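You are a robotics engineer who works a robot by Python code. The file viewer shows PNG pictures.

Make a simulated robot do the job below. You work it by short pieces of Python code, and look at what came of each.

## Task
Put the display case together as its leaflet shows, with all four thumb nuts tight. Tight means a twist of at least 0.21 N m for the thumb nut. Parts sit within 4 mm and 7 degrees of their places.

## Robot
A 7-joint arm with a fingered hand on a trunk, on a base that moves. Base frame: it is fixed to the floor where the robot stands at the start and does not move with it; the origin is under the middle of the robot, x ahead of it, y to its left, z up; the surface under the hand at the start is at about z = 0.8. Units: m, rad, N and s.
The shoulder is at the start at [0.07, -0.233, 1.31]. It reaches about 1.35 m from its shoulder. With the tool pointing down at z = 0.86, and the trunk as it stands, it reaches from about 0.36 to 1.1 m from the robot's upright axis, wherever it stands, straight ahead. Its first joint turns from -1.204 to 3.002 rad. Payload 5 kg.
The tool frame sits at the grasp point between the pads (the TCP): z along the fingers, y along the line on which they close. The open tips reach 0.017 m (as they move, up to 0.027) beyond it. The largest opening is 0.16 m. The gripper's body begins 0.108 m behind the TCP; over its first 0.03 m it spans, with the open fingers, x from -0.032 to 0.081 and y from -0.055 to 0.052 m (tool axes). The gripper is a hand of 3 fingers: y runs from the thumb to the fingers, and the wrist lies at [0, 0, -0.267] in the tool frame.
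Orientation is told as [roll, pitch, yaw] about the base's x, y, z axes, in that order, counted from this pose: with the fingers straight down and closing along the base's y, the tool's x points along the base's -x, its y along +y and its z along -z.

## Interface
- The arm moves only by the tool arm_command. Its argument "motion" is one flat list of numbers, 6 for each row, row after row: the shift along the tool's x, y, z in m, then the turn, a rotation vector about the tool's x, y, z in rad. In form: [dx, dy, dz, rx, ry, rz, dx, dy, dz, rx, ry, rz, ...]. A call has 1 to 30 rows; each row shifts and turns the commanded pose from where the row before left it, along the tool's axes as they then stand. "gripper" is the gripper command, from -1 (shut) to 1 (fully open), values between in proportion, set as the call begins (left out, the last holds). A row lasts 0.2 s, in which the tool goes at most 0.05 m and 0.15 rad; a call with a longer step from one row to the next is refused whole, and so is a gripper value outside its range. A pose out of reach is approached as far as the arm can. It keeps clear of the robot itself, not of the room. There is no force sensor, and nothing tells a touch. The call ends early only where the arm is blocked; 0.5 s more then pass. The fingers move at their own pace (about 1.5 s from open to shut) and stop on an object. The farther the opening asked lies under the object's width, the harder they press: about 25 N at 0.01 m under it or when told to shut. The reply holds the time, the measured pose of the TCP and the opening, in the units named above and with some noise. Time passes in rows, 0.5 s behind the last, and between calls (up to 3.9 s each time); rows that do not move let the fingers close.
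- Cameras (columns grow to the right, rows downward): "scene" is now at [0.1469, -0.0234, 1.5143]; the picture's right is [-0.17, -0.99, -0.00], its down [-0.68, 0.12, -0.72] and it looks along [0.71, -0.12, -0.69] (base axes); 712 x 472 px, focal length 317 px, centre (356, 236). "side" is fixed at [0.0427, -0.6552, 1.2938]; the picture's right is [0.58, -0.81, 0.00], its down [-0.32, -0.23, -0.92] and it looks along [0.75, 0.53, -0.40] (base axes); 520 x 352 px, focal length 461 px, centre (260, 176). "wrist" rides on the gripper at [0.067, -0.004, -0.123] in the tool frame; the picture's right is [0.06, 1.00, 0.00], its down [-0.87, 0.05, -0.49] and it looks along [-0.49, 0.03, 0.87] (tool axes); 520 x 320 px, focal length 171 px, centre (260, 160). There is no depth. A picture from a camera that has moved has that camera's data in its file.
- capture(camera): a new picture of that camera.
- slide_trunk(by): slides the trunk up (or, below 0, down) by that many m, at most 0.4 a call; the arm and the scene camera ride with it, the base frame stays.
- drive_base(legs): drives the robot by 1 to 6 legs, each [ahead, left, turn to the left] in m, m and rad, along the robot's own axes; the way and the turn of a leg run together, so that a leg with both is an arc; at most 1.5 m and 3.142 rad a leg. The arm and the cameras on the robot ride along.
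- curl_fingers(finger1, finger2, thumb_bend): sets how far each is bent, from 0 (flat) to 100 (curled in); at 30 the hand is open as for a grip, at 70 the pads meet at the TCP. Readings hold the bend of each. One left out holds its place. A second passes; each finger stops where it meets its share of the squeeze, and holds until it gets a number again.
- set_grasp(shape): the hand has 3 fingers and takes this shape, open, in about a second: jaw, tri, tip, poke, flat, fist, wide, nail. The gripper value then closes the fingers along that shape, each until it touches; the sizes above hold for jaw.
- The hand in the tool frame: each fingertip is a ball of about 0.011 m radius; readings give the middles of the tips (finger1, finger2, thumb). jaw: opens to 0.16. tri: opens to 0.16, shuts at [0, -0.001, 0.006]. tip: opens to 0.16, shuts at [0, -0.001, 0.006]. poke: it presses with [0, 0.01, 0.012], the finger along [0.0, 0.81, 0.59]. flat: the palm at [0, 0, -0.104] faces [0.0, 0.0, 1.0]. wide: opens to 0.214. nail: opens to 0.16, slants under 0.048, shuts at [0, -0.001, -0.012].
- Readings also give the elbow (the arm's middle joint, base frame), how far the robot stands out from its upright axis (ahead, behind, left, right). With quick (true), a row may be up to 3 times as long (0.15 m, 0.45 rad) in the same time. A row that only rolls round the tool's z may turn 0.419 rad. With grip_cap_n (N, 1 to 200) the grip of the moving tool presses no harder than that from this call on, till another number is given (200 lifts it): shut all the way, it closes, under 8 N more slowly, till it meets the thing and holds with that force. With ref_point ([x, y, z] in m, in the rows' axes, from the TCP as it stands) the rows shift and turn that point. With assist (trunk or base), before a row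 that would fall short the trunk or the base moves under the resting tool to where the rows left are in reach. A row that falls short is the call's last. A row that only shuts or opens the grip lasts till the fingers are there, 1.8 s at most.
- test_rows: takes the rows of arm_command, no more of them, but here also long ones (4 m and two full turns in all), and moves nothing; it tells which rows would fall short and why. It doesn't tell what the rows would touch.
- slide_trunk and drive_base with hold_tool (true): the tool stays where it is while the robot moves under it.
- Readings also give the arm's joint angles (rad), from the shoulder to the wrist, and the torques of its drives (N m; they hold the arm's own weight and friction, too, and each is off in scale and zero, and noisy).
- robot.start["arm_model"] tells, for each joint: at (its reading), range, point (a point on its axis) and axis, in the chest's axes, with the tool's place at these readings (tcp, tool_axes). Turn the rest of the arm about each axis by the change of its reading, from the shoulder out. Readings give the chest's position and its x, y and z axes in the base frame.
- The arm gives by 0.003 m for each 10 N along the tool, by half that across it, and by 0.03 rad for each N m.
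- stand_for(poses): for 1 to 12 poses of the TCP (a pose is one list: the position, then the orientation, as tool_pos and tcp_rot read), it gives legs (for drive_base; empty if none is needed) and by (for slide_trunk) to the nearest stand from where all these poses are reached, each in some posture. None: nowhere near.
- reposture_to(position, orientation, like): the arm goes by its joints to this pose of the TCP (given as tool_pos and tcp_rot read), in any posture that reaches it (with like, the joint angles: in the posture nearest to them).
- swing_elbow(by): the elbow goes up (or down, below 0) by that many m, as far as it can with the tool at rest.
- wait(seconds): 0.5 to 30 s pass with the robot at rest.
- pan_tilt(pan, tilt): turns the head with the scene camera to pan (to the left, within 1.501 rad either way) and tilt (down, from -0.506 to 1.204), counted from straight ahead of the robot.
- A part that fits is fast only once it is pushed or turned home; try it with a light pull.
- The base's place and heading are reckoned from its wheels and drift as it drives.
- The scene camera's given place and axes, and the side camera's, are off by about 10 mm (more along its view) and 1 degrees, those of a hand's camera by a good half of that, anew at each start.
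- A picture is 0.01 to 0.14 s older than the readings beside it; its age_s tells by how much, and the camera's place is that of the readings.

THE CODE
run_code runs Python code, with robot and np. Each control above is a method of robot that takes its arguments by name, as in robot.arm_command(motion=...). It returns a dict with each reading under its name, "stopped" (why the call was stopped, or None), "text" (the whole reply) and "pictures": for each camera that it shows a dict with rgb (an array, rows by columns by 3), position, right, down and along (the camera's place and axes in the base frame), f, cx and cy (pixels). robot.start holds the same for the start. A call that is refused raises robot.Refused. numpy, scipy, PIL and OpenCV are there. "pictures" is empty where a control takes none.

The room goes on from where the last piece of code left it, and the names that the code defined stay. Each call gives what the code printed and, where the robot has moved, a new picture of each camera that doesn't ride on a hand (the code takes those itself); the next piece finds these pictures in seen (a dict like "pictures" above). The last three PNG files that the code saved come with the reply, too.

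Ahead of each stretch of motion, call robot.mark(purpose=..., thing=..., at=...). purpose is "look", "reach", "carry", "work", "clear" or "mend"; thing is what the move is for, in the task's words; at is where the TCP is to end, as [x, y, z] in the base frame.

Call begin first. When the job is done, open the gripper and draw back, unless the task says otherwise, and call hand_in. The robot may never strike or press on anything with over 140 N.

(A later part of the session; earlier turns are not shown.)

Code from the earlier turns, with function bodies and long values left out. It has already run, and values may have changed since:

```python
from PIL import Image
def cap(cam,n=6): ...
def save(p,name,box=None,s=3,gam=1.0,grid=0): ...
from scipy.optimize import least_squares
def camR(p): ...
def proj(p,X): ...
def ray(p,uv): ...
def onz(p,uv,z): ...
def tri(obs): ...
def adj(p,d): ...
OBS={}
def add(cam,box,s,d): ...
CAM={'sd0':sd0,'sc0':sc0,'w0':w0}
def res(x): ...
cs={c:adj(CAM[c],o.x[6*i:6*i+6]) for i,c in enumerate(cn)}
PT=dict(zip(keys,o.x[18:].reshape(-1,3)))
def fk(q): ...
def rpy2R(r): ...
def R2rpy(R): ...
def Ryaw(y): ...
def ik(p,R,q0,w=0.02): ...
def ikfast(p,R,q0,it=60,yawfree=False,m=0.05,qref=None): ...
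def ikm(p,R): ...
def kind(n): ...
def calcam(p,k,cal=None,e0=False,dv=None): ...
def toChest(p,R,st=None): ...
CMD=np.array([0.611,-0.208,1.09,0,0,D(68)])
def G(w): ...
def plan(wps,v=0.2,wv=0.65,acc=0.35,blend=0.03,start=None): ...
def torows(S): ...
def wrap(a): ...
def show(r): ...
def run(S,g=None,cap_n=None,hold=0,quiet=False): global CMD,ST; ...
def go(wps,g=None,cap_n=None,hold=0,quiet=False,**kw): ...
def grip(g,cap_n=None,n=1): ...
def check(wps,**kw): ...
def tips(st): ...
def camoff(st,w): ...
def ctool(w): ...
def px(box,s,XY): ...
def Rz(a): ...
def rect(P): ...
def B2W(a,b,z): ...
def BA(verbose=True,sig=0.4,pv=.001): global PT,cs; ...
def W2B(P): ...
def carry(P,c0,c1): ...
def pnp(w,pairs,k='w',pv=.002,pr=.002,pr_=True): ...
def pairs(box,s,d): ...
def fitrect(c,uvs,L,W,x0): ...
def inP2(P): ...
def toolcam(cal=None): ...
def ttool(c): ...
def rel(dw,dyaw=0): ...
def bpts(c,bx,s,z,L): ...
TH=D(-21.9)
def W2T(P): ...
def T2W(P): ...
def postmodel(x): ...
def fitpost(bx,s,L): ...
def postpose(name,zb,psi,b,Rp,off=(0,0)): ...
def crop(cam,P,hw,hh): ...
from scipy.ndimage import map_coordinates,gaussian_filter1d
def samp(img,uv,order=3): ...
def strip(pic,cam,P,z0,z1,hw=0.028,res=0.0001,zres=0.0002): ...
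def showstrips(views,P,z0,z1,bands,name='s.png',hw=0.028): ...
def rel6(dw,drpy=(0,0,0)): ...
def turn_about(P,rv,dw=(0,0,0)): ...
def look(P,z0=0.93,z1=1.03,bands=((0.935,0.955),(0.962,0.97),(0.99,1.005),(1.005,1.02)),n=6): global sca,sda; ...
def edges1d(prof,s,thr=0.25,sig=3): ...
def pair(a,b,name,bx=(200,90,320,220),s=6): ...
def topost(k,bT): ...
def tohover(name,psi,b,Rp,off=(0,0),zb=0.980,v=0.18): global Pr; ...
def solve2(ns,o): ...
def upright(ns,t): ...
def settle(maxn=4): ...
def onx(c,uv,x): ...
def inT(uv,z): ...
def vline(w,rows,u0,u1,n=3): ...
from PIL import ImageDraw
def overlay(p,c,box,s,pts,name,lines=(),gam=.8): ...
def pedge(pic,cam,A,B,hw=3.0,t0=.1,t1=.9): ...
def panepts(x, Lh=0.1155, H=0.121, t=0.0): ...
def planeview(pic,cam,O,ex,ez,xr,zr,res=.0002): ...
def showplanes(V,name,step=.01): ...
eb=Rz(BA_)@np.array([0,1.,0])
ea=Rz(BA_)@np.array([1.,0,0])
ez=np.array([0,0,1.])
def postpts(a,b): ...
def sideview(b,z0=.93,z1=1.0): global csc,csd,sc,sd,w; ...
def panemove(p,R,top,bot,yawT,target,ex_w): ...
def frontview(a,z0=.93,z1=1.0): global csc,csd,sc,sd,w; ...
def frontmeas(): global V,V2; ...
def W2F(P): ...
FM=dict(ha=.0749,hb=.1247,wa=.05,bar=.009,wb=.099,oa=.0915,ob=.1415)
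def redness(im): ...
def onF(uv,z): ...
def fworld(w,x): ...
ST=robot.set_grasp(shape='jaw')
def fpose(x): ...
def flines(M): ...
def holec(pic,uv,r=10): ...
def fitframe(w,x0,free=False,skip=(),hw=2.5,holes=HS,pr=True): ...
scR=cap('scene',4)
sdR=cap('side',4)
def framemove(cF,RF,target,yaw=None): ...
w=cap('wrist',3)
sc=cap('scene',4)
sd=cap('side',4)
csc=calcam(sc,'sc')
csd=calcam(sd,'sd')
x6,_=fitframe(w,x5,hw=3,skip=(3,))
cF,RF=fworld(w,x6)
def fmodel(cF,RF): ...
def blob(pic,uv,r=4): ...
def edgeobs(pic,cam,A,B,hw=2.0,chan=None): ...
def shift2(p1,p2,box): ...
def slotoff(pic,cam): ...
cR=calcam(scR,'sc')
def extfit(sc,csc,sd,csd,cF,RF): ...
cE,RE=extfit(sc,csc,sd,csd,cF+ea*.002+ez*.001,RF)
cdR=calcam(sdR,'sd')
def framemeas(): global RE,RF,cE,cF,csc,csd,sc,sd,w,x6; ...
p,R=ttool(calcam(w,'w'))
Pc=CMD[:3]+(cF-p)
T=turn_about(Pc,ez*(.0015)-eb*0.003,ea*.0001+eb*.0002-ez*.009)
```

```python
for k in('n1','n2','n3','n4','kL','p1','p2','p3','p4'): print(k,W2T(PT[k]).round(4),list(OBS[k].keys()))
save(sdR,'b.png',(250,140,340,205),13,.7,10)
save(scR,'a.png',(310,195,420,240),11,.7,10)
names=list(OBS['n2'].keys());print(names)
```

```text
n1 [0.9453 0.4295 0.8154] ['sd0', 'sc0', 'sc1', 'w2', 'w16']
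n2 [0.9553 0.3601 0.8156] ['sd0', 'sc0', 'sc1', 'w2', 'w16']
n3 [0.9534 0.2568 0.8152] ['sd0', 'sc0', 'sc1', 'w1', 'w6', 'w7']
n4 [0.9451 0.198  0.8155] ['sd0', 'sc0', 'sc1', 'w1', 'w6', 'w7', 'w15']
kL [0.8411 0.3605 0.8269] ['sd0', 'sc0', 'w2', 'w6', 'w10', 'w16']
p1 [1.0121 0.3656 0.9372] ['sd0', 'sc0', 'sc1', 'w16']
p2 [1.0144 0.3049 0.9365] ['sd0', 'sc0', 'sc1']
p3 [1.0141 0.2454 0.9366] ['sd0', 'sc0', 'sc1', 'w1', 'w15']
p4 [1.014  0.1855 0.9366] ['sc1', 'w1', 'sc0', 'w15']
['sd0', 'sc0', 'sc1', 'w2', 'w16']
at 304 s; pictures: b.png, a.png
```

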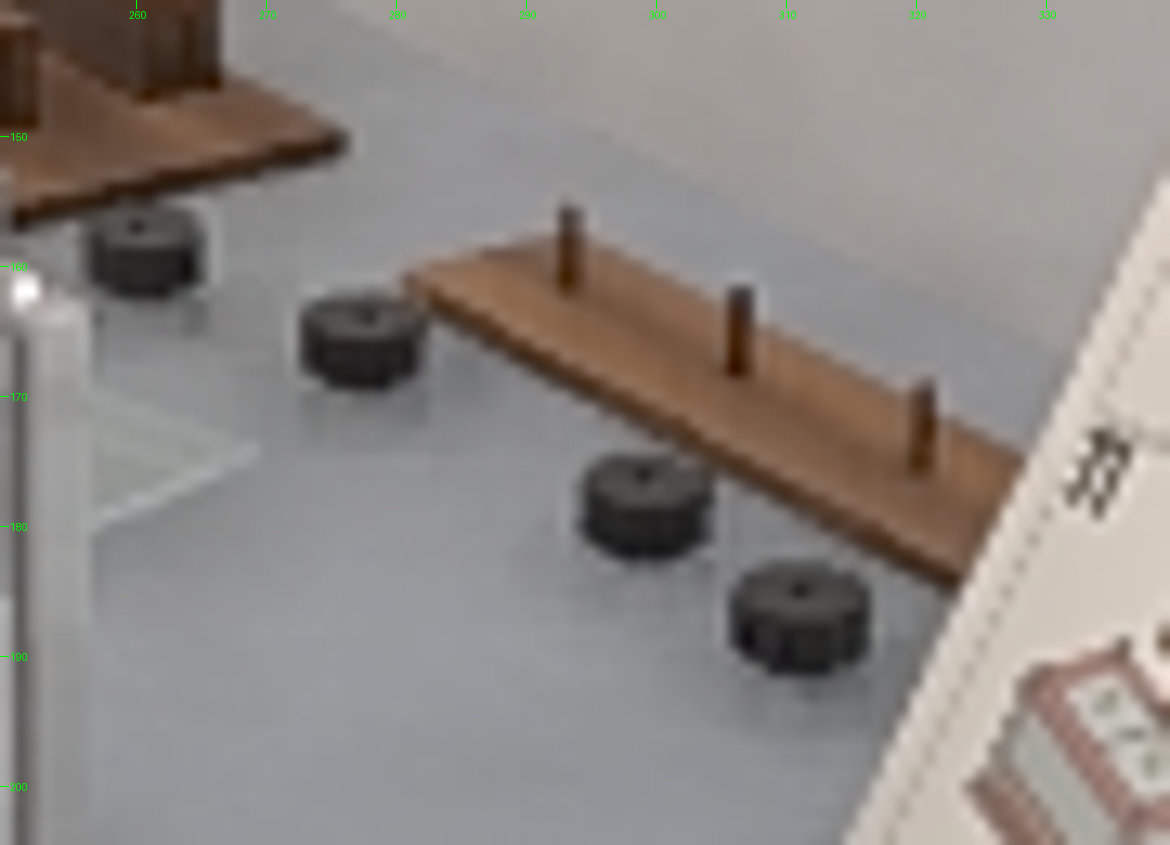

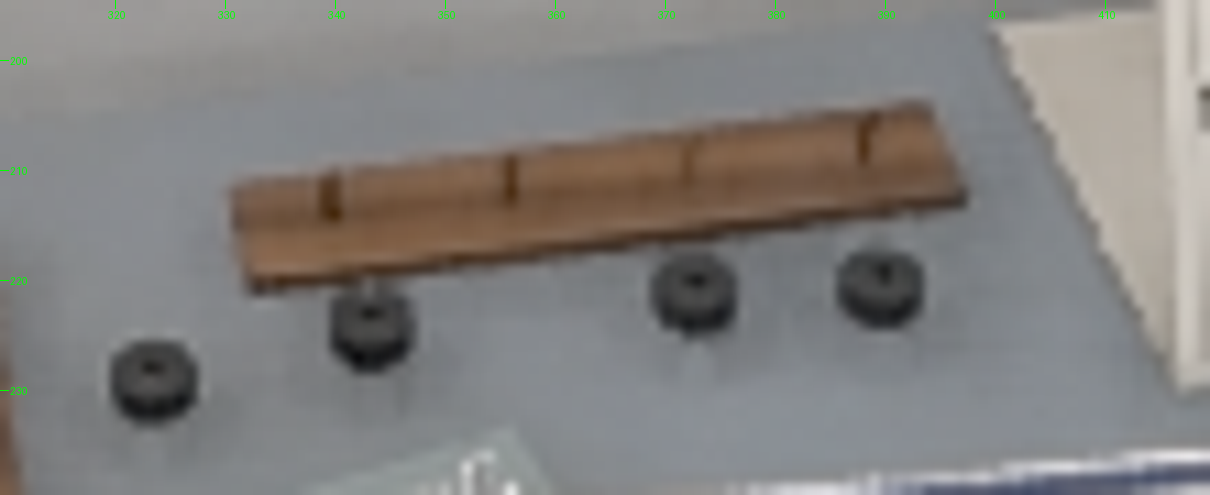

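```python
bx=(310,195,420,240)
for v in((248,295),(968,205)): print('board front bottom',W2T(onz(cR,px(bx,11,v),.80)).round(4))
for v in((1178,392),(990,28),(22,490)): print('leaflet foot/board',W2T(onz(cR,px(bx,11,v),.80)).round(4))
for k,c in((k,c) for k,c in zip('abcd',((0.8565,-0.0196),(0.9633,-0.0343),(0.9737,0.0627),(0.871,0.0782)))): print('lid',W2T(np.r_[c,0]).round(3))
im,s,z,n=strip(sdR,cdR,PT['n4'],.785,.83,.022,.0001,.0001)
print(edges1d(im[(z>.803)&(z<.81)].mean(0),s),'|',edges1d(im[:,np.abs(s)<.008].mean(1)[::-1],z[::-1]),W2T(cdR['position']))
for nm in('w16','w15'):
    k='n2' if nm=='w16' else 'n4';print(W2T(cs[nm]['position']));save(CAM[nm],nm+'.png',crop(cs[nm],PT[k],24,24),16,.45)
```

```text
board front bottom [0.9898 0.3947 0.8   ]
board front bottom [0.99   0.1551 0.8   ]
leaflet foot/board [0.8908 0.1172 0.8   ]
leaflet foot/board [1.0811 0.1192 0.8   ]
leaflet foot/board [0.9148 0.4745 0.8   ]
lid [0.802 0.301 0.   ]
lid [0.907 0.327 0.   ]
lid [0.88  0.421 0.   ]
lid [0.779 0.397 0.   ]
-16.2(+2) -12.9(-6) 14.1(+5) 17.3(-2) | 791.7(-1) 797.4(-3) 810.1(+1) 814.2(-1) 821.5(+3) 826.2(-1) [ 0.2629 -0.6109  1.2947]
[0.6555 0.138  1.1924]
[1.0158 0.2572 1.0913]
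at 304 s; pictures: w16.png, w15.png
```

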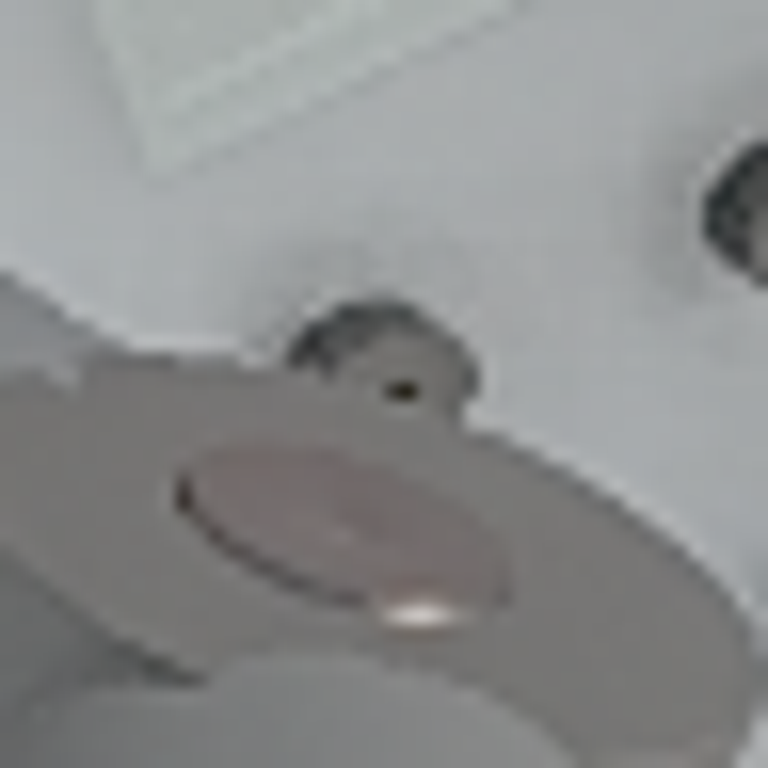

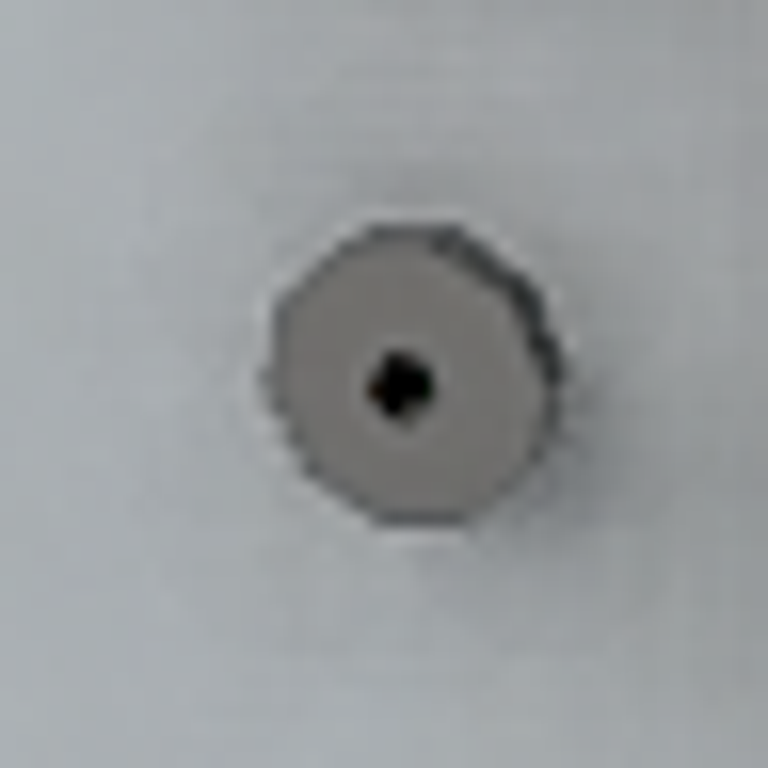

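```python
robot.mark(purpose='clear',thing='top frame',at=[float(CMD[0]),float(CMD[1]),1.01])
run(np.array([CMD]),g=1,cap_n=200,hold=1,quiet=True);print(ST['gripper_width'])
go([rel((0,0,1.012-CMD[2]))],v=0.12,quiet=True)
YN=TH+np.pi
def nutpose(k,yaw,z): 
    return np.r_[(PT[k]-rpy2R([0,0,yaw])@np.array([0,.0026,0]))[:2]-[.0015,0],z,.02,0,yaw]
N=nutpose('n2',YN,.835);N1=N.copy();N1[2]=1.0;N1[:2]-=[.03,0]
wps=[N1,np.r_[N[:2],.88,N[3:]],N];kw=dict(v=[.22,.22,.12],blend=[.06,.01,0],acc=.4);check(wps,**kw)
robot.mark(purpose='reach',thing='thumb nut',at=[float(N[0]),float(N[1]),0.819])
go(wps,g=G(0.034),**kw);print(ST['fingertips'])
w=cap('wrist',6);save(w,'w.png',(130,40,390,240),5,.6,20)
```

```text
0.1596
13 rows; every row is in reach
t 309.3 pos [ 1.024  -0.0201  0.8362] rpy [  1.1  -0.1 157.9] err mm [ 3.9 -0.3  1.2] mrad [-1. -2. -3.] w 0.0337 stop None
   q [ 1.74  0.26 -2.23  1.21 -1.06  0.35 -2.17] tq [71.4, -0.14, 10.47, -5.92, 0.02, -0.36, 0.04] chest z 1.3094
[[0.0158, 0.0268, 0.0058], [-0.0151, 0.0262, 0.006], [0.0004, -0.0281, 0.0044]]
at 309 s; pictures: scene, side, w.png
```

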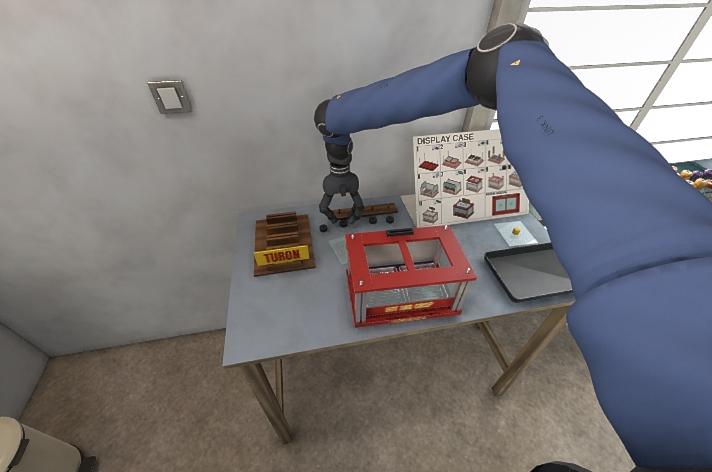

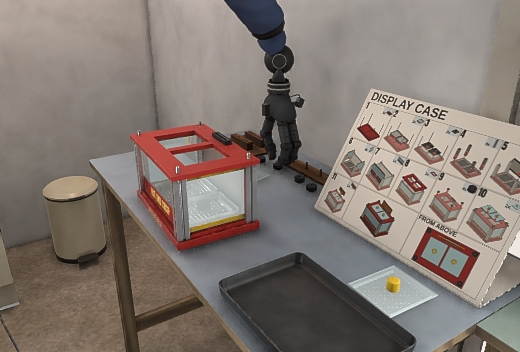

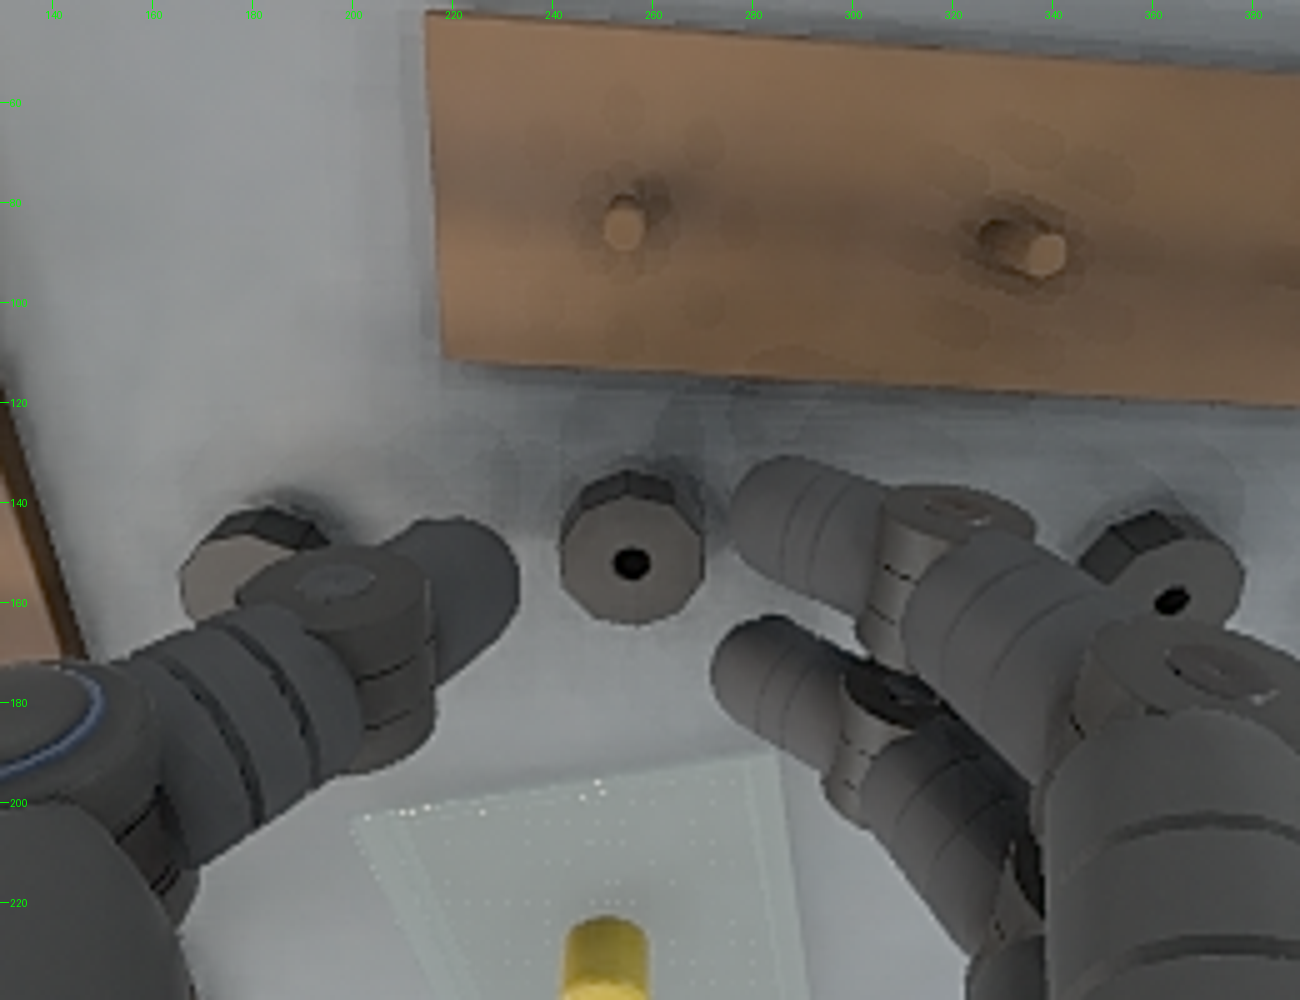

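```python
def dot(pic,uv,r=6.5):
    uv=np.array(uv,float)
    for it in range(3):
        g=np.arange(-r,r+.01,.25);X,Y=np.meshgrid(g,g);a=samp(pic['rgb'],np.stack([uv[0]+X,uv[1]+Y],-1),1).mean(-1);rr=np.hypot(X,Y)
        hi=np.median(a[(rr>r-1)&(rr<r)]);m=np.clip((hi*.7-a)/(hi*.4),0,1)*(rr<r-1)
        uv=uv+np.array([(m*X).sum(),(m*Y).sum()])/m.sum()
    return uv,np.sqrt(m.sum()/16/np.pi)
d2,r2=dot(w,(256.4,152.6));d3,r3=dot(w,(364.2,160));print(d2,r2,d3,r3)
c=calcam(w,'w');p,R=ttool(c);print(p,np.degrees(R2rpy(R)))
for z_ in(.8144,.8154,.8164): 
    a=onz(c,d2,z_);b=onz(c,d3,z_);print(z_,R.T@(a-p),np.linalg.norm(a-b),np.linalg.norm(PT['n2']-PT['n3']),np.linalg.norm(onz(c,(241.8,152),z_)-onz(c,(271,153),z_)))
```

```text
[256.3638 152.7964] 3.484756769365322 [364.421  160.3032] 3.0191071191135066
[ 1.025  -0.0196  0.8359] [  1.0188   0.0239 157.8185]
0.8144 [-0.0032  0.0009  0.0215] 0.10474676739721596 0.1032790170330609 0.027064209273907527
0.8154 [-0.0026  0.0008  0.0205] 0.10400364855901142 0.1032790170330609 0.026872204076493857
0.8164 [-0.0021  0.0008  0.0195] 0.103260529720807 0.1032790170330609 0.026680198879080172
at 309 s; pictures: none, as the robot has not moved
```

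```python
dw=rpy2R([0,0,YN])@np.array([-.0022,-.0015,0]);dw[2]=-.0162
go([rel(dw)],v=0.04)
w0=cap('wrist',3)
run(np.array([CMD]),g=-1,cap_n=10,hold=4);print(ST['fingertips'])
w=cap('wrist',4);pair(w0,w,'w.png',(205,120,315,205),6)
for q in(w0,w):
    d_,r_=dot(q,(258,160));print(d_,r_,inT(d_,.004))
```

```text
t 310.2 pos [ 1.0208 -0.0181  0.8195] rpy [  1.   -0.2 157.9] err mm [ 2.2 -0.5  0.7] mrad [-2. -3. -3.] w 0.0336 stop None
   q [ 1.73  0.26 -2.23  1.21 -1.05  0.34 -2.16] tq [70.19, 0.43, 10.81, -5.33, -0.12, -0.24, -0.05] chest z 1.3093
t 312.0 pos [ 1.0204 -0.0181  0.8194] rpy [  1.   -0.1 157.9] err mm [ 1.8 -0.5  0.6] mrad [-2. -1. -3.] w 0.0175 stop None
   q [ 1.73  0.26 -2.23  1.21 -1.05  0.34 -2.16] tq [71.13, -0.72, 10.05, -5.84, -0.14, -0.22, 0.04] chest z 1.3093
[[0.0144, 0.0201, 0.0063], [-0.0151, 0.0168, 0.0061], [0.0005, -0.0202, 0.0051]]
[257.8892 158.4538] 3.914840056546766 [0.0008 0.0022 0.004 ]
[258.4968 158.1637] 3.9623025446060733 [0.0011 0.0026 0.004 ]
at 312 s; pictures: scene, side, w.png
```

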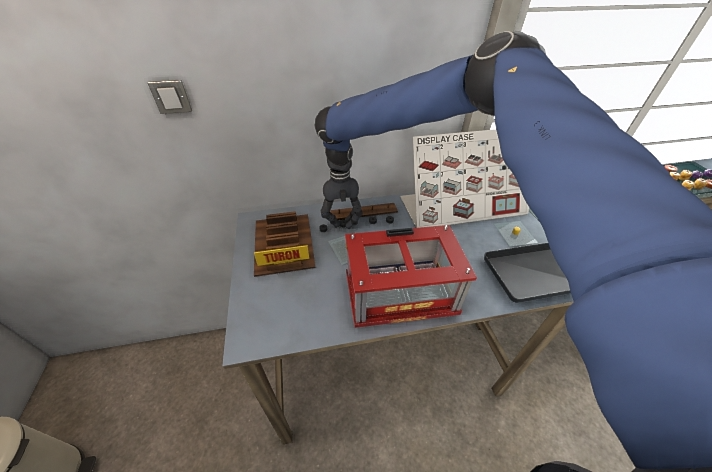

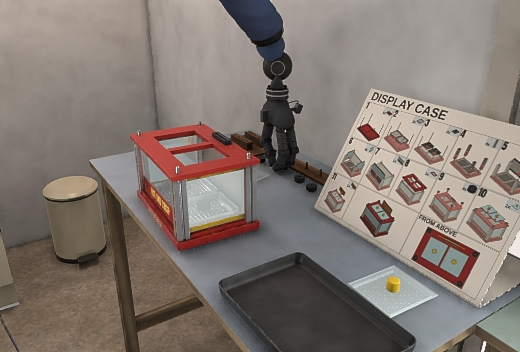

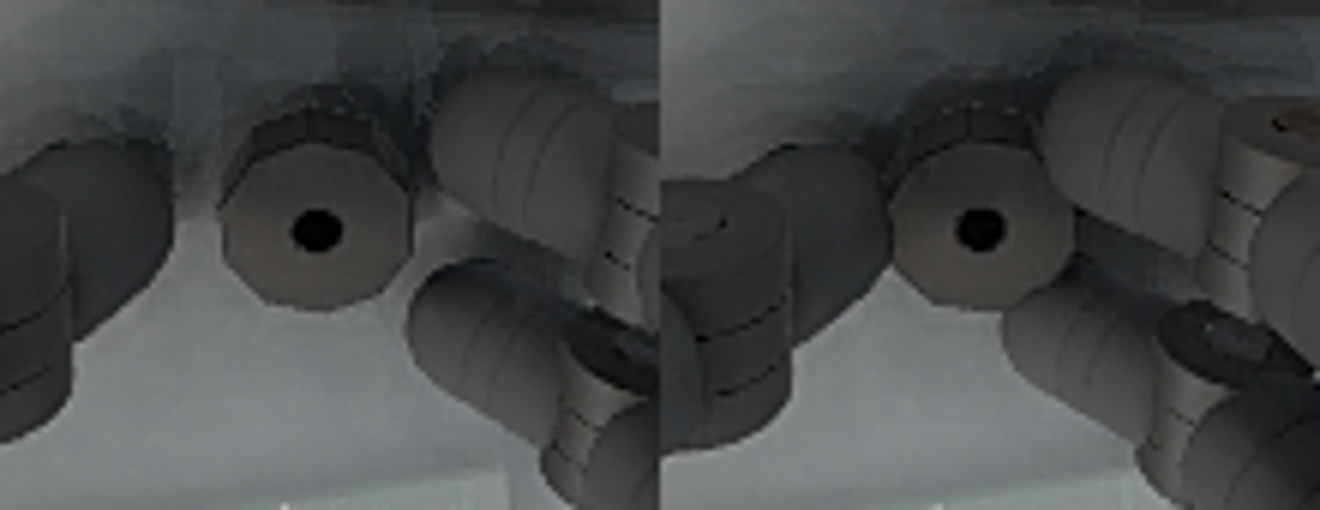

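```python
NT=inT(d_,.004)
def nuthover(ab,yaw,gap,NT):
    P=B2W(ab[0]*.0747,ab[1]*.1246,.9725+gap+.016);return np.r_[P-rpy2R([0,0,yaw])@NT-[.002,0,0],0,0,yaw]
H=nuthover((-1,-1),np.radians(200),.022,NT)
T0=CMD.copy();T0[2]=1.03;T0[:2]-=[.02,0];T1=H.copy();T1[2]=1.03
wps=[rel((0,0,.03)),T0,T1,H];kw=dict(v=[.1,.22,.22,.08],blend=[.01,.05,.012,0],acc=.4);check(wps,**kw)
robot.mark(purpose='carry',thing='thumb nut',at=[float(H[0]),float(H[1]),0.992])
go(wps,**kw);print(ST['fingertips'],ST["joints allow a turn about the tool's z of"])
w=cap('wrist',6);save(w,'w.png',(100,0,420,260),4,.7,20);print(dot(w,d_))
ns=look(B2W(-.0747,-.1246,0),.955,1.025,((.962,.97),(.995,.998),(1.0,1.008)))
```

```text
18 rows; every row is in reach
t 316.2 pos [ 0.5726 -0.0835  1.0157] rpy [  -0.1    0.2 -160. ] err mm [1.7 2.2 1.2] mrad [-2.  4. -0.] w 0.0168 stop None
   q [ 2.3   1.02 -2.33  2.31 -1.25  0.18 -2.71] tq [36.41, -17.16, 11.69, -4.1, 0.04, -0.13, 0.01] chest z 1.311
[[0.0151, 0.0206, 0.0062], [-0.0151, 0.0168, 0.0061], [0.0005, -0.0202, 0.0051]] [5.585, -0.175]
(array([258.1124, 158.5246]), np.float64(3.6869089587487855))
n [-0.8856 -0.4645  0.    ]
  band 0.962 0.97 -2.1(+7) 0.7(-7)
  band 0.995 0.998 -27.3(-4) -19.8(-2) -6.4(+2) 2.6(+4) 5.3(-4) 8.9(+5)
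  band 1.0 1.008 -26.1(+2) -19.9(-1) -4.9(+2) 5.1(-2) 10.8(+4) 13.6(-2)
n [ 0.7184 -0.6956  0.    ]
  band 0.962 0.97 -3.2(+18) -0.9(-19)
  band 0.995 0.998 -6.0(-3) -1.4(-1) 16.0(+4) 19.6(-1)
  band 1.0 1.008 -27.5(-3) -22.2(+1) -14.9(+1) -11.5(-2) -3.8(+3) 25.4(+1)
at 316 s; pictures: scene, side, w.png, s.png
```

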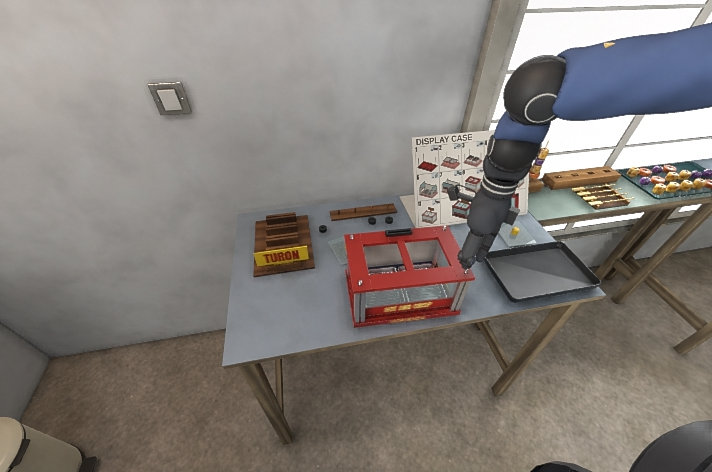

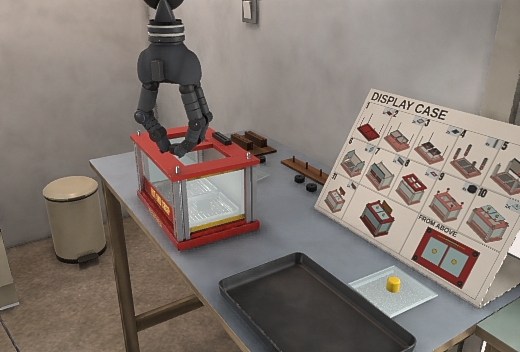

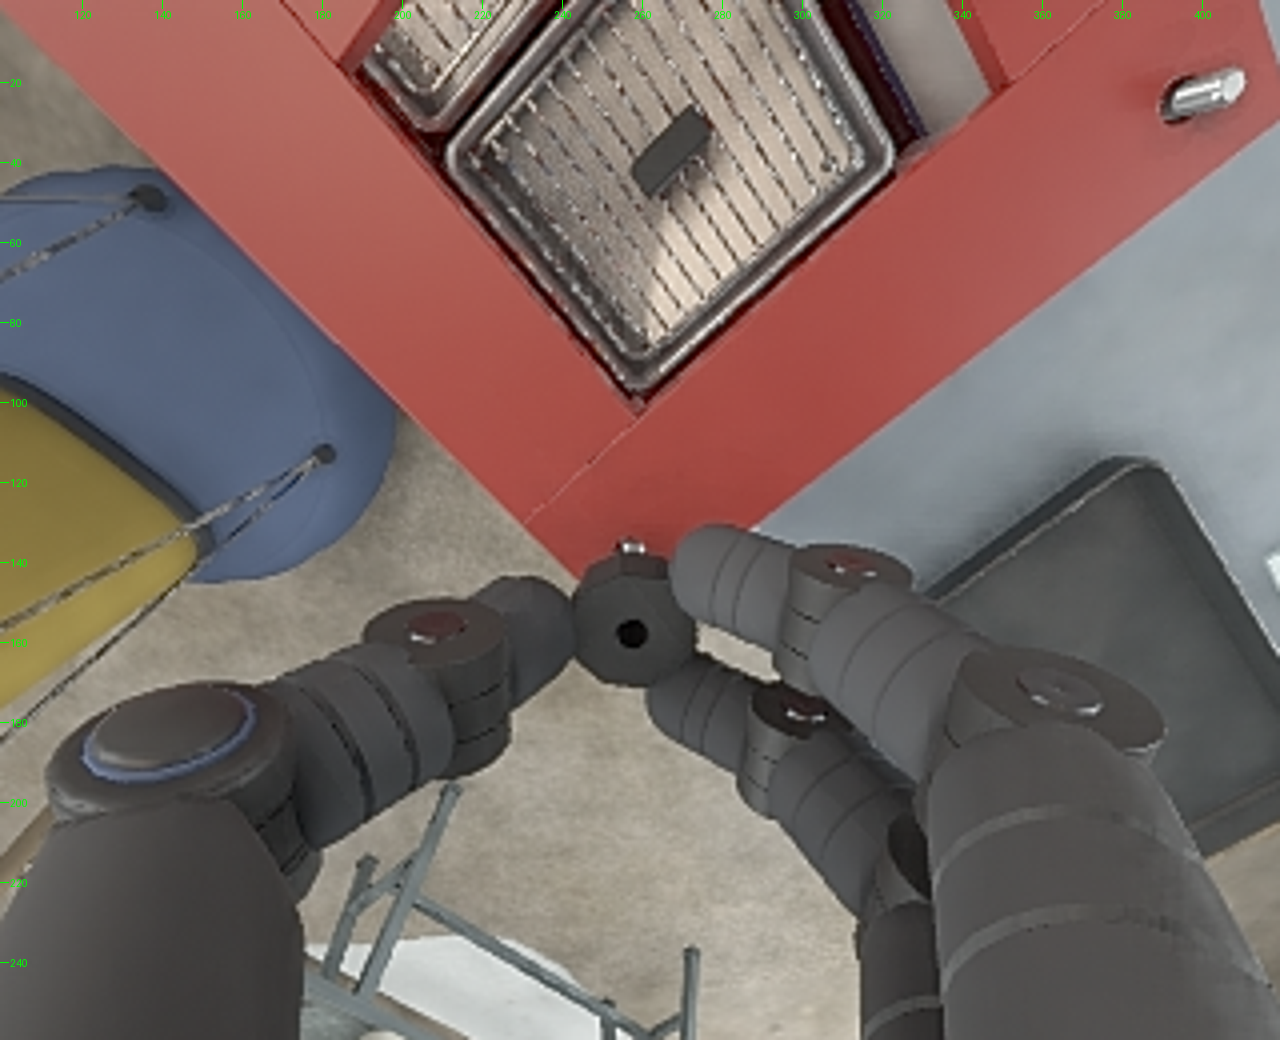

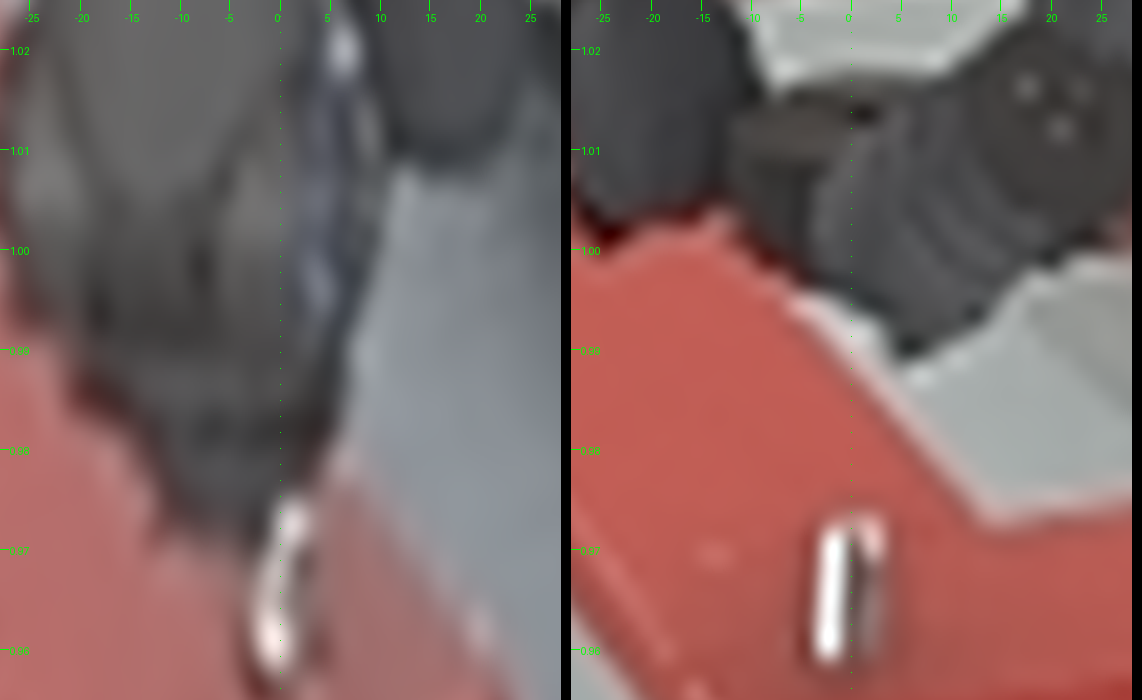

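```python
ZT=.9603
def fedges():
    wa,bar,wb,oa,ob=[FM[k] for k in('wa','bar','wb','oa','ob')];E=[]
    for s in(-1,1):
        E+=[((s*oa,-ob),(s*oa,ob),(-s,0)),((-oa,s*ob),(oa,s*ob),(0,-s)),((-wa,s*wb),(wa,s*wb),(0,s)),((-wa,s*bar),(wa,s*bar),(0,-s))]
        E+=[((t*wa,s*bar),(t*wa,s*wb),(t,0)) for t in(-1,1)]
    S=[]
    for A,B,ins in E:
        A=np.array(A);B=np.array(B);L=np.linalg.norm(B-A);n=int(L/.016);ts=np.linspace(.003/L,1-.003/L,n+1)
        S+=[(A+(B-A)*a,A+(B-A)*b,np.array(ins,float)) for a,b in zip(ts[:-1],ts[1:])]
    return S
FS=fedges()
def casefit(w,hw=3.5,show=None,extra=(),skipw=()):
    c0=calcam(w,'w');d=np.zeros(6);W=lambda q,z=ZT:B2W(q[0],q[1],z)
    for it in range(3):
        c=adj(c0,d);obs=[];cb=W2B(c['position'])[:2];h=hw if it==0 else 1.8
        for A,B,ins in FS:
            m=(A+B)/2
            if any(abs(m[0])<.06 and -.001<s*m[1]<.11 for s in skipw): continue
            if (W(m)-c['position'])@c['along']<.05: continue
            a=proj(c,W(A));b=proj(c,W(B))
            if min(a[0],b[0],a[1],b[1])<6 or max(a[0],b[0])>514 or max(a[1],b[1])>314 or np.linalg.norm(b-a)<4: continue
            if (cb-m)@ins<0.004: continue
            dd=(b-a)/np.linalg.norm(b-a);n=np.array([-dd[1],dd[0]])
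            if (proj(c,W(A+ins*.002))-a)@n<0:n=-n
            s=np.arange(-h-2,h+2,.05);uv=a+(b-a)*np.linspace(0,1,12)[:,None,None]+s[None,:,None]*n;im=samp(w['rgb'],uv,1)
            rd=redness(im)/im[...,0].clip(20)
            if rd[:,-10:].mean(1).min()<.25 or rd[:,:10].mean(1).max()>.25: continue
            g=np.linalg.norm(gaussian_filter1d(im.mean(0),12,axis=0,order=1),axis=1)*(np.abs(s)<h);obs.append((A,B,(a+b)/2+s[g.argmax()]*n,n))
        def res(d):
            c=adj(c0,d);r=[]
            for A,B,uv,n in obs:
                a=proj(c,W(A));b=proj(c,W(B));dd=(b-a)/np.linalg.norm(b-a);r.append((uv-a)@np.array([-dd[1],dd[0]])/.3)
            for X,uv in extra: r+=list((proj(c,X)-uv)/.3)
            return np.r_[r,d[:3]/.003,d[3:]/.003]
        o=least_squares(res,d,x_scale=.001,loss='soft_l1');d=o.x
    c=adj(c0,d);p,R=ttool(c);sdv=np.sqrt(np.diag(np.linalg.inv(o.jac.T@o.jac)))
    print('casefit n',len(obs),'rms',np.sqrt(np.median((o.fun[:-6]*.3)**2)).round(2),'shift',((c['position']-c0['position'])*1e3).round(1),'rot',(d[3:]*1e3).round(1),'sd',(sdv[:3]*1e3).round(1),'tool',(W2B(p)*1e3).round(1),'real-cmd',((p-CMD[:3])*1e3).round(1))
    if show:
        save(w,show,None,2.5,.7);im=Image.open(show).convert('RGB');dr=ImageDraw.Draw(im)
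        for A,B,uv,n in obs: dr.ellipse([uv[0]*2.5-2,uv[1]*2.5-2,uv[0]*2.5+2,uv[1]*2.5+2],fill=(0,255,0))
        im.save(show)
    return c,p,R
c,p,R=casefit(w,show='a.png')
d_,_=dot(w,d_);NT=inT(d_,.004);print(NT,'nut',(W2B(p+R@NT)*1e3).round(1),'bottom',(W2B(p+R@(NT+[0,0,.016]))*1e3).round(1))
overlay(w,c,(245,125,275,155),24,[B2W(-.0747,-.1246,ZT)],'w.png',[[B2W(-.0747+r*np.cos(t),-.1246+r*np.sin(t),ZT) for t in np.linspace(0,6.3,20)] for r in(.003,.0041)],.6)
overlay(w,c,(385,8,415,38),24,[B2W(.0747,-.1246,.9725)],'w2.png',[[B2W(.0747+r*np.cos(t),-.1246+r*np.sin(t),z_) for t in np.linspace(0,6.3,20)] for r,z_ in((.003,ZT),(.0041,ZT),(.0022,.9725))],.6)
```

```text
casefit n 17 rms 0.11 shift [ 1.   0.2 -0.5] rot [-1.2 -0.1  0.1] sd [0.6 0.5 3. ] tool [ -74.7 -122.5 1014.9] real-cmd [ 4.8 -0.2  0.4]
[0.0007 0.0023 0.004 ] nut [ -72.6 -123.7 1010.9] bottom [ -72.6 -123.6  994.9]
at 316 s; pictures: a.png, w.png, w2.png
```

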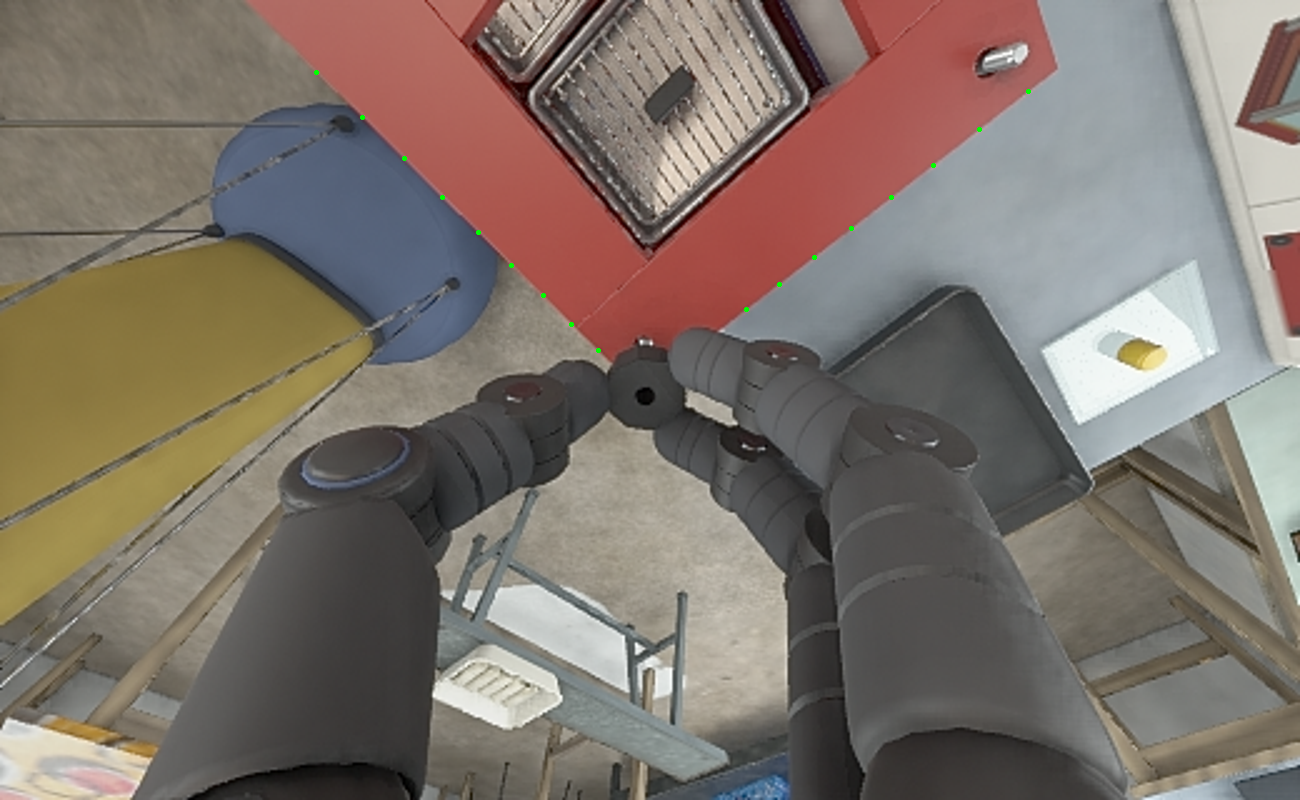

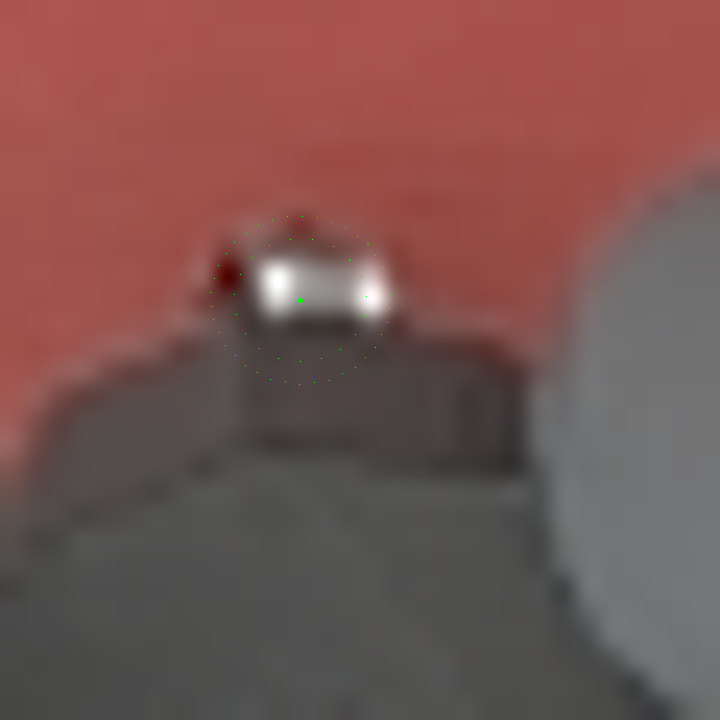

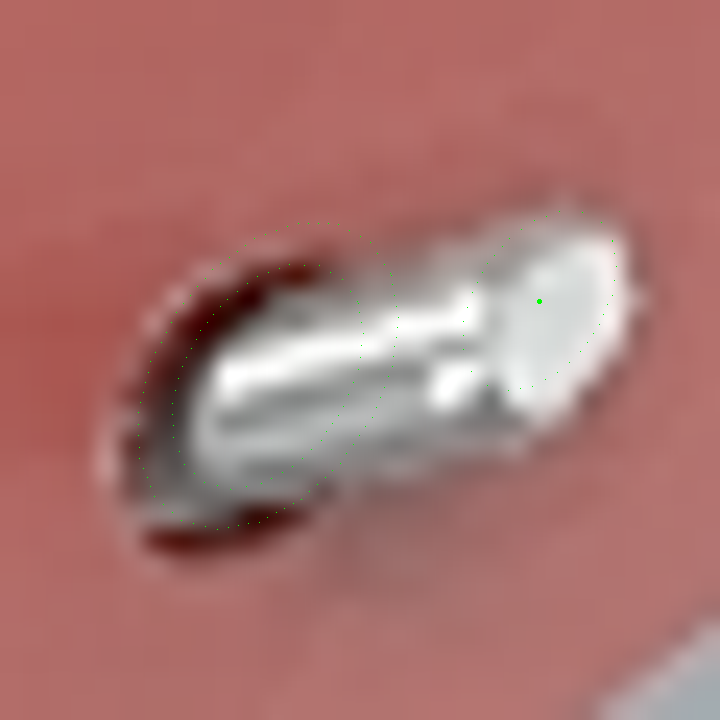

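```python
ex=[(B2W(.075,-.1247,ZT),np.array([385+257/24,8+402/24])),(B2W(-.0502,-.1,ZT),px((100,0),4,(637,417))),(B2W(.0502,-.1,ZT),px((100,0),4,(1006,91))),(B2W(-.0502,-.0091,ZT),px((100,0),4,(336,66))),(B2W(.092,-.1415,ZT),np.array([1058,68])/2.5)]
c,p,R=casefit(w,extra=ex);print([(proj(c,X)-u).round(1) for X,u in ex])
print('nut bottom',(W2B(p+R@(NT+[0,0,.016]))*1e3).round(1))
print('FR rod foot near edge',(W2B(onz(c,px((245,125),24,(325,238)),ZT))*1e3).round(1),'BR tip',(W2B(onz(c,px((385,8),24,(566,320)),.9725))*1e3).round(1))
```

```text
casefit n 17 rms 0.14 shift [1.3 0.3 0.4] rot [-0.8  1.9 -1.3] sd [0.6 0.5 0.4] tool [ -74.2 -122.4 1015.7] real-cmd [ 5.3 -0.3  1.2]
[array([-0.5,  0.1]), array([0.1, 0.9]), array([ 1.6, -1.6]), array([0.2, 0.1]), array([0.3, 0.1])]
nut bottom [ -72.  -123.5  995.7]
FR rod foot near edge [ -71.5 -123.2  960.3] BR tip [  76.4 -125.5  972.5]
at 316 s; pictures: none, as the robot has not moved
```

```python
RODF={(-1,-1):np.array([-.0736,-.1253]),(1,-1):np.array([.076,-.1254])}
go([rel(-ea*.0016-eb*.0018+[0,0,-.008]),rel(-ea*.0016-eb*.0018+[0,0,-.0207])],v=0.04,blend=.003)
def nutmeas(ab,ex=(),z1=1.01,pic=True):
    global w,c,p,R,NT,d_,sd
    w=cap('wrist',5);c,p,R=casefit(w,extra=ex);d_,r_=dot(w,d_);NT=inT(d_,ZN);B=W2B(p+R@(NT+[0,0,.016]))
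    off=B[:2]-RODF[ab];print('NT',NT.round(4),'r',round(r_,2),'nut bottom z',B[2].round(4),'offset mm',(off*1e3).round(1))
    sd=cap('side',6);csd=calcam(sd,'sd');P=B2W(ab[0]*.0747,ab[1]*.1246,0)
    if pic:
        showstrips([(sd,csd)],P,.955,z1,());save(w,'w.png',(215,115,305,195),8,.55)
    return off
ZN=.004
off=nutmeas((-1,-1));save(w,'a.png',None,2.5,.7)
```

```text
t 317.4 pos [ 0.5711 -0.0875  0.9953] rpy [  -0.2    0.1 -160. ] err mm [ 2.4 -0.9  1.5] mrad [-4.  2. -0.] w 0.0168 stop None
   q [ 2.26  1.03 -2.34  2.31 -1.24  0.15 -2.72] tq [37.68, -17.54, 11.08, -3.29, -0.03, -0.29, -0.18] chest z 1.311
casefit n 17 rms 0.06 shift [ 1.4 -0.3 -0.7] rot [-0.8 -0.   0.5] sd [0.6 0.4 3. ] tool [ -75.  -125.8  994.7] real-cmd [ 5.3 -2.2  0.9]
NT [0.0006 0.0024 0.004 ] r 3.54 nut bottom z 0.9747 offset mm [ 0.8 -1.7]
n [ 0.7184 -0.6956  0.    ]
at 317 s; pictures: scene, side, s.png, w.png, a.png
```

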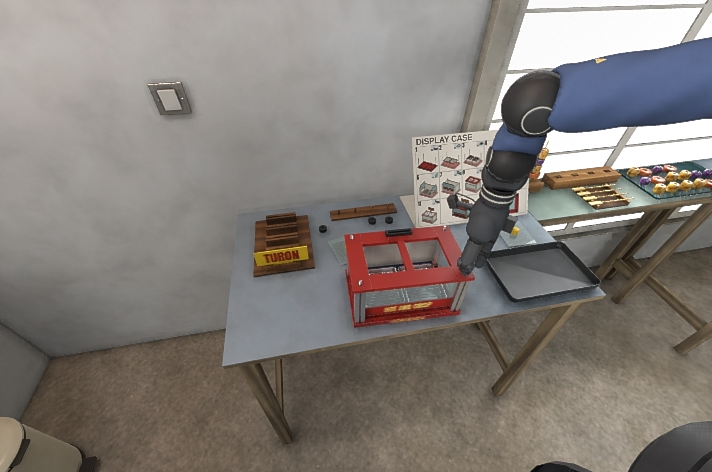

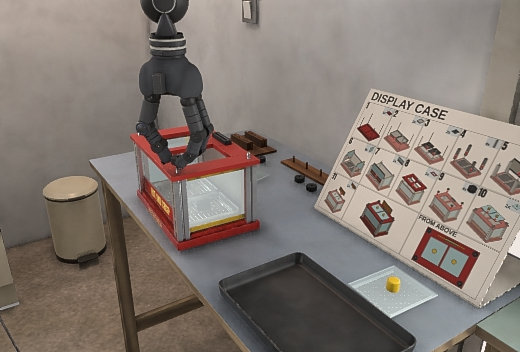

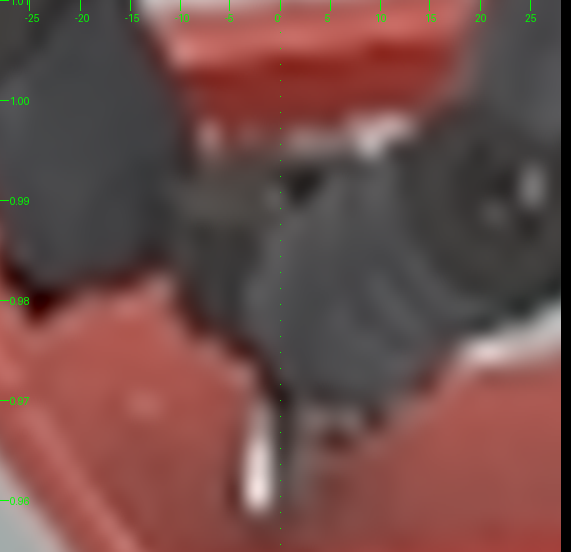

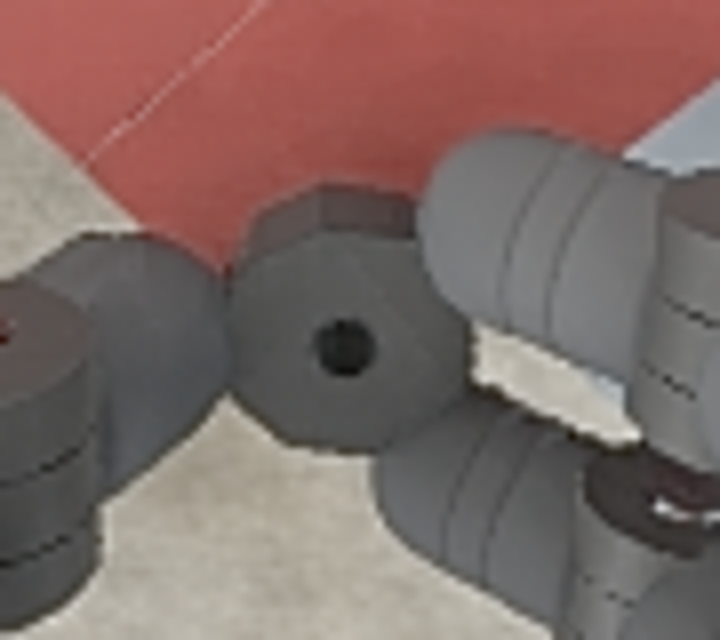

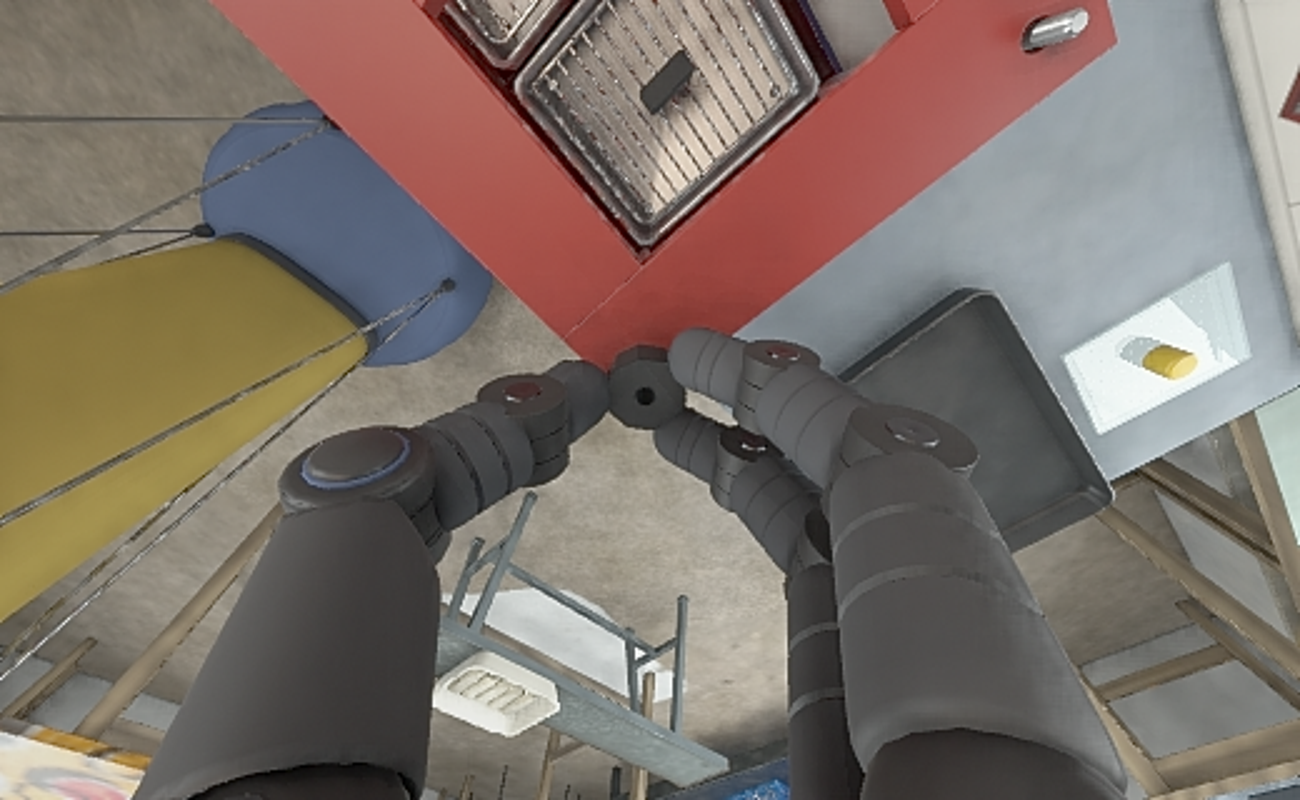

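```python
def cornerex(w,c):
    # depth cue: the far corner of the frame, from two straight edges
    return ()
go([rel(-ea*.0011+eb*.0014+[0,0,-.0015])],v=0.02)
def casefit2(w):
    return casefit(w)
off=nutmeas((-1,-1))
overlay(w,c,(400,0,460,30),16,[B2W(.076,-.1254,.9725),B2W(.092,-.1415,ZT)],'w2.png',[[B2W(.075+r*np.cos(t),-.1247+r*np.sin(t),z_) for t in np.linspace(0,6.3,20)] for r,z_ in((.0041,ZT),)],.6)
```

```text
t 317.9 pos [ 0.5707 -0.0848  0.9932] rpy [  -0.2    0.1 -160. ] err mm [2.4 0.1 0.9] mrad [-4.  2. -0.] w 0.0168 stop None
   q [ 2.26  1.03 -2.33  2.31 -1.24  0.14 -2.72] tq [37.15, -16.87, 11.27, -3.03, 0.03, -0.32, 0.08] chest z 1.311
casefit n 15 rms 0.06 shift [ 1.3 -0.4 -0.7] rot [-0.8  0.2 -0.5] sd [0.6 0.4 3. ] tool [ -76.8 -124.7  991.2] real-cmd [ 4.6 -2.1 -1.1]
NT [0.0007 0.0024 0.004 ] r 3.64 nut bottom z 0.9712 offset mm [-1.  -0.6]
n [ 0.7184 -0.6956  0.    ]
at 318 s; pictures: scene, side, s.png, w.png, w2.png
```

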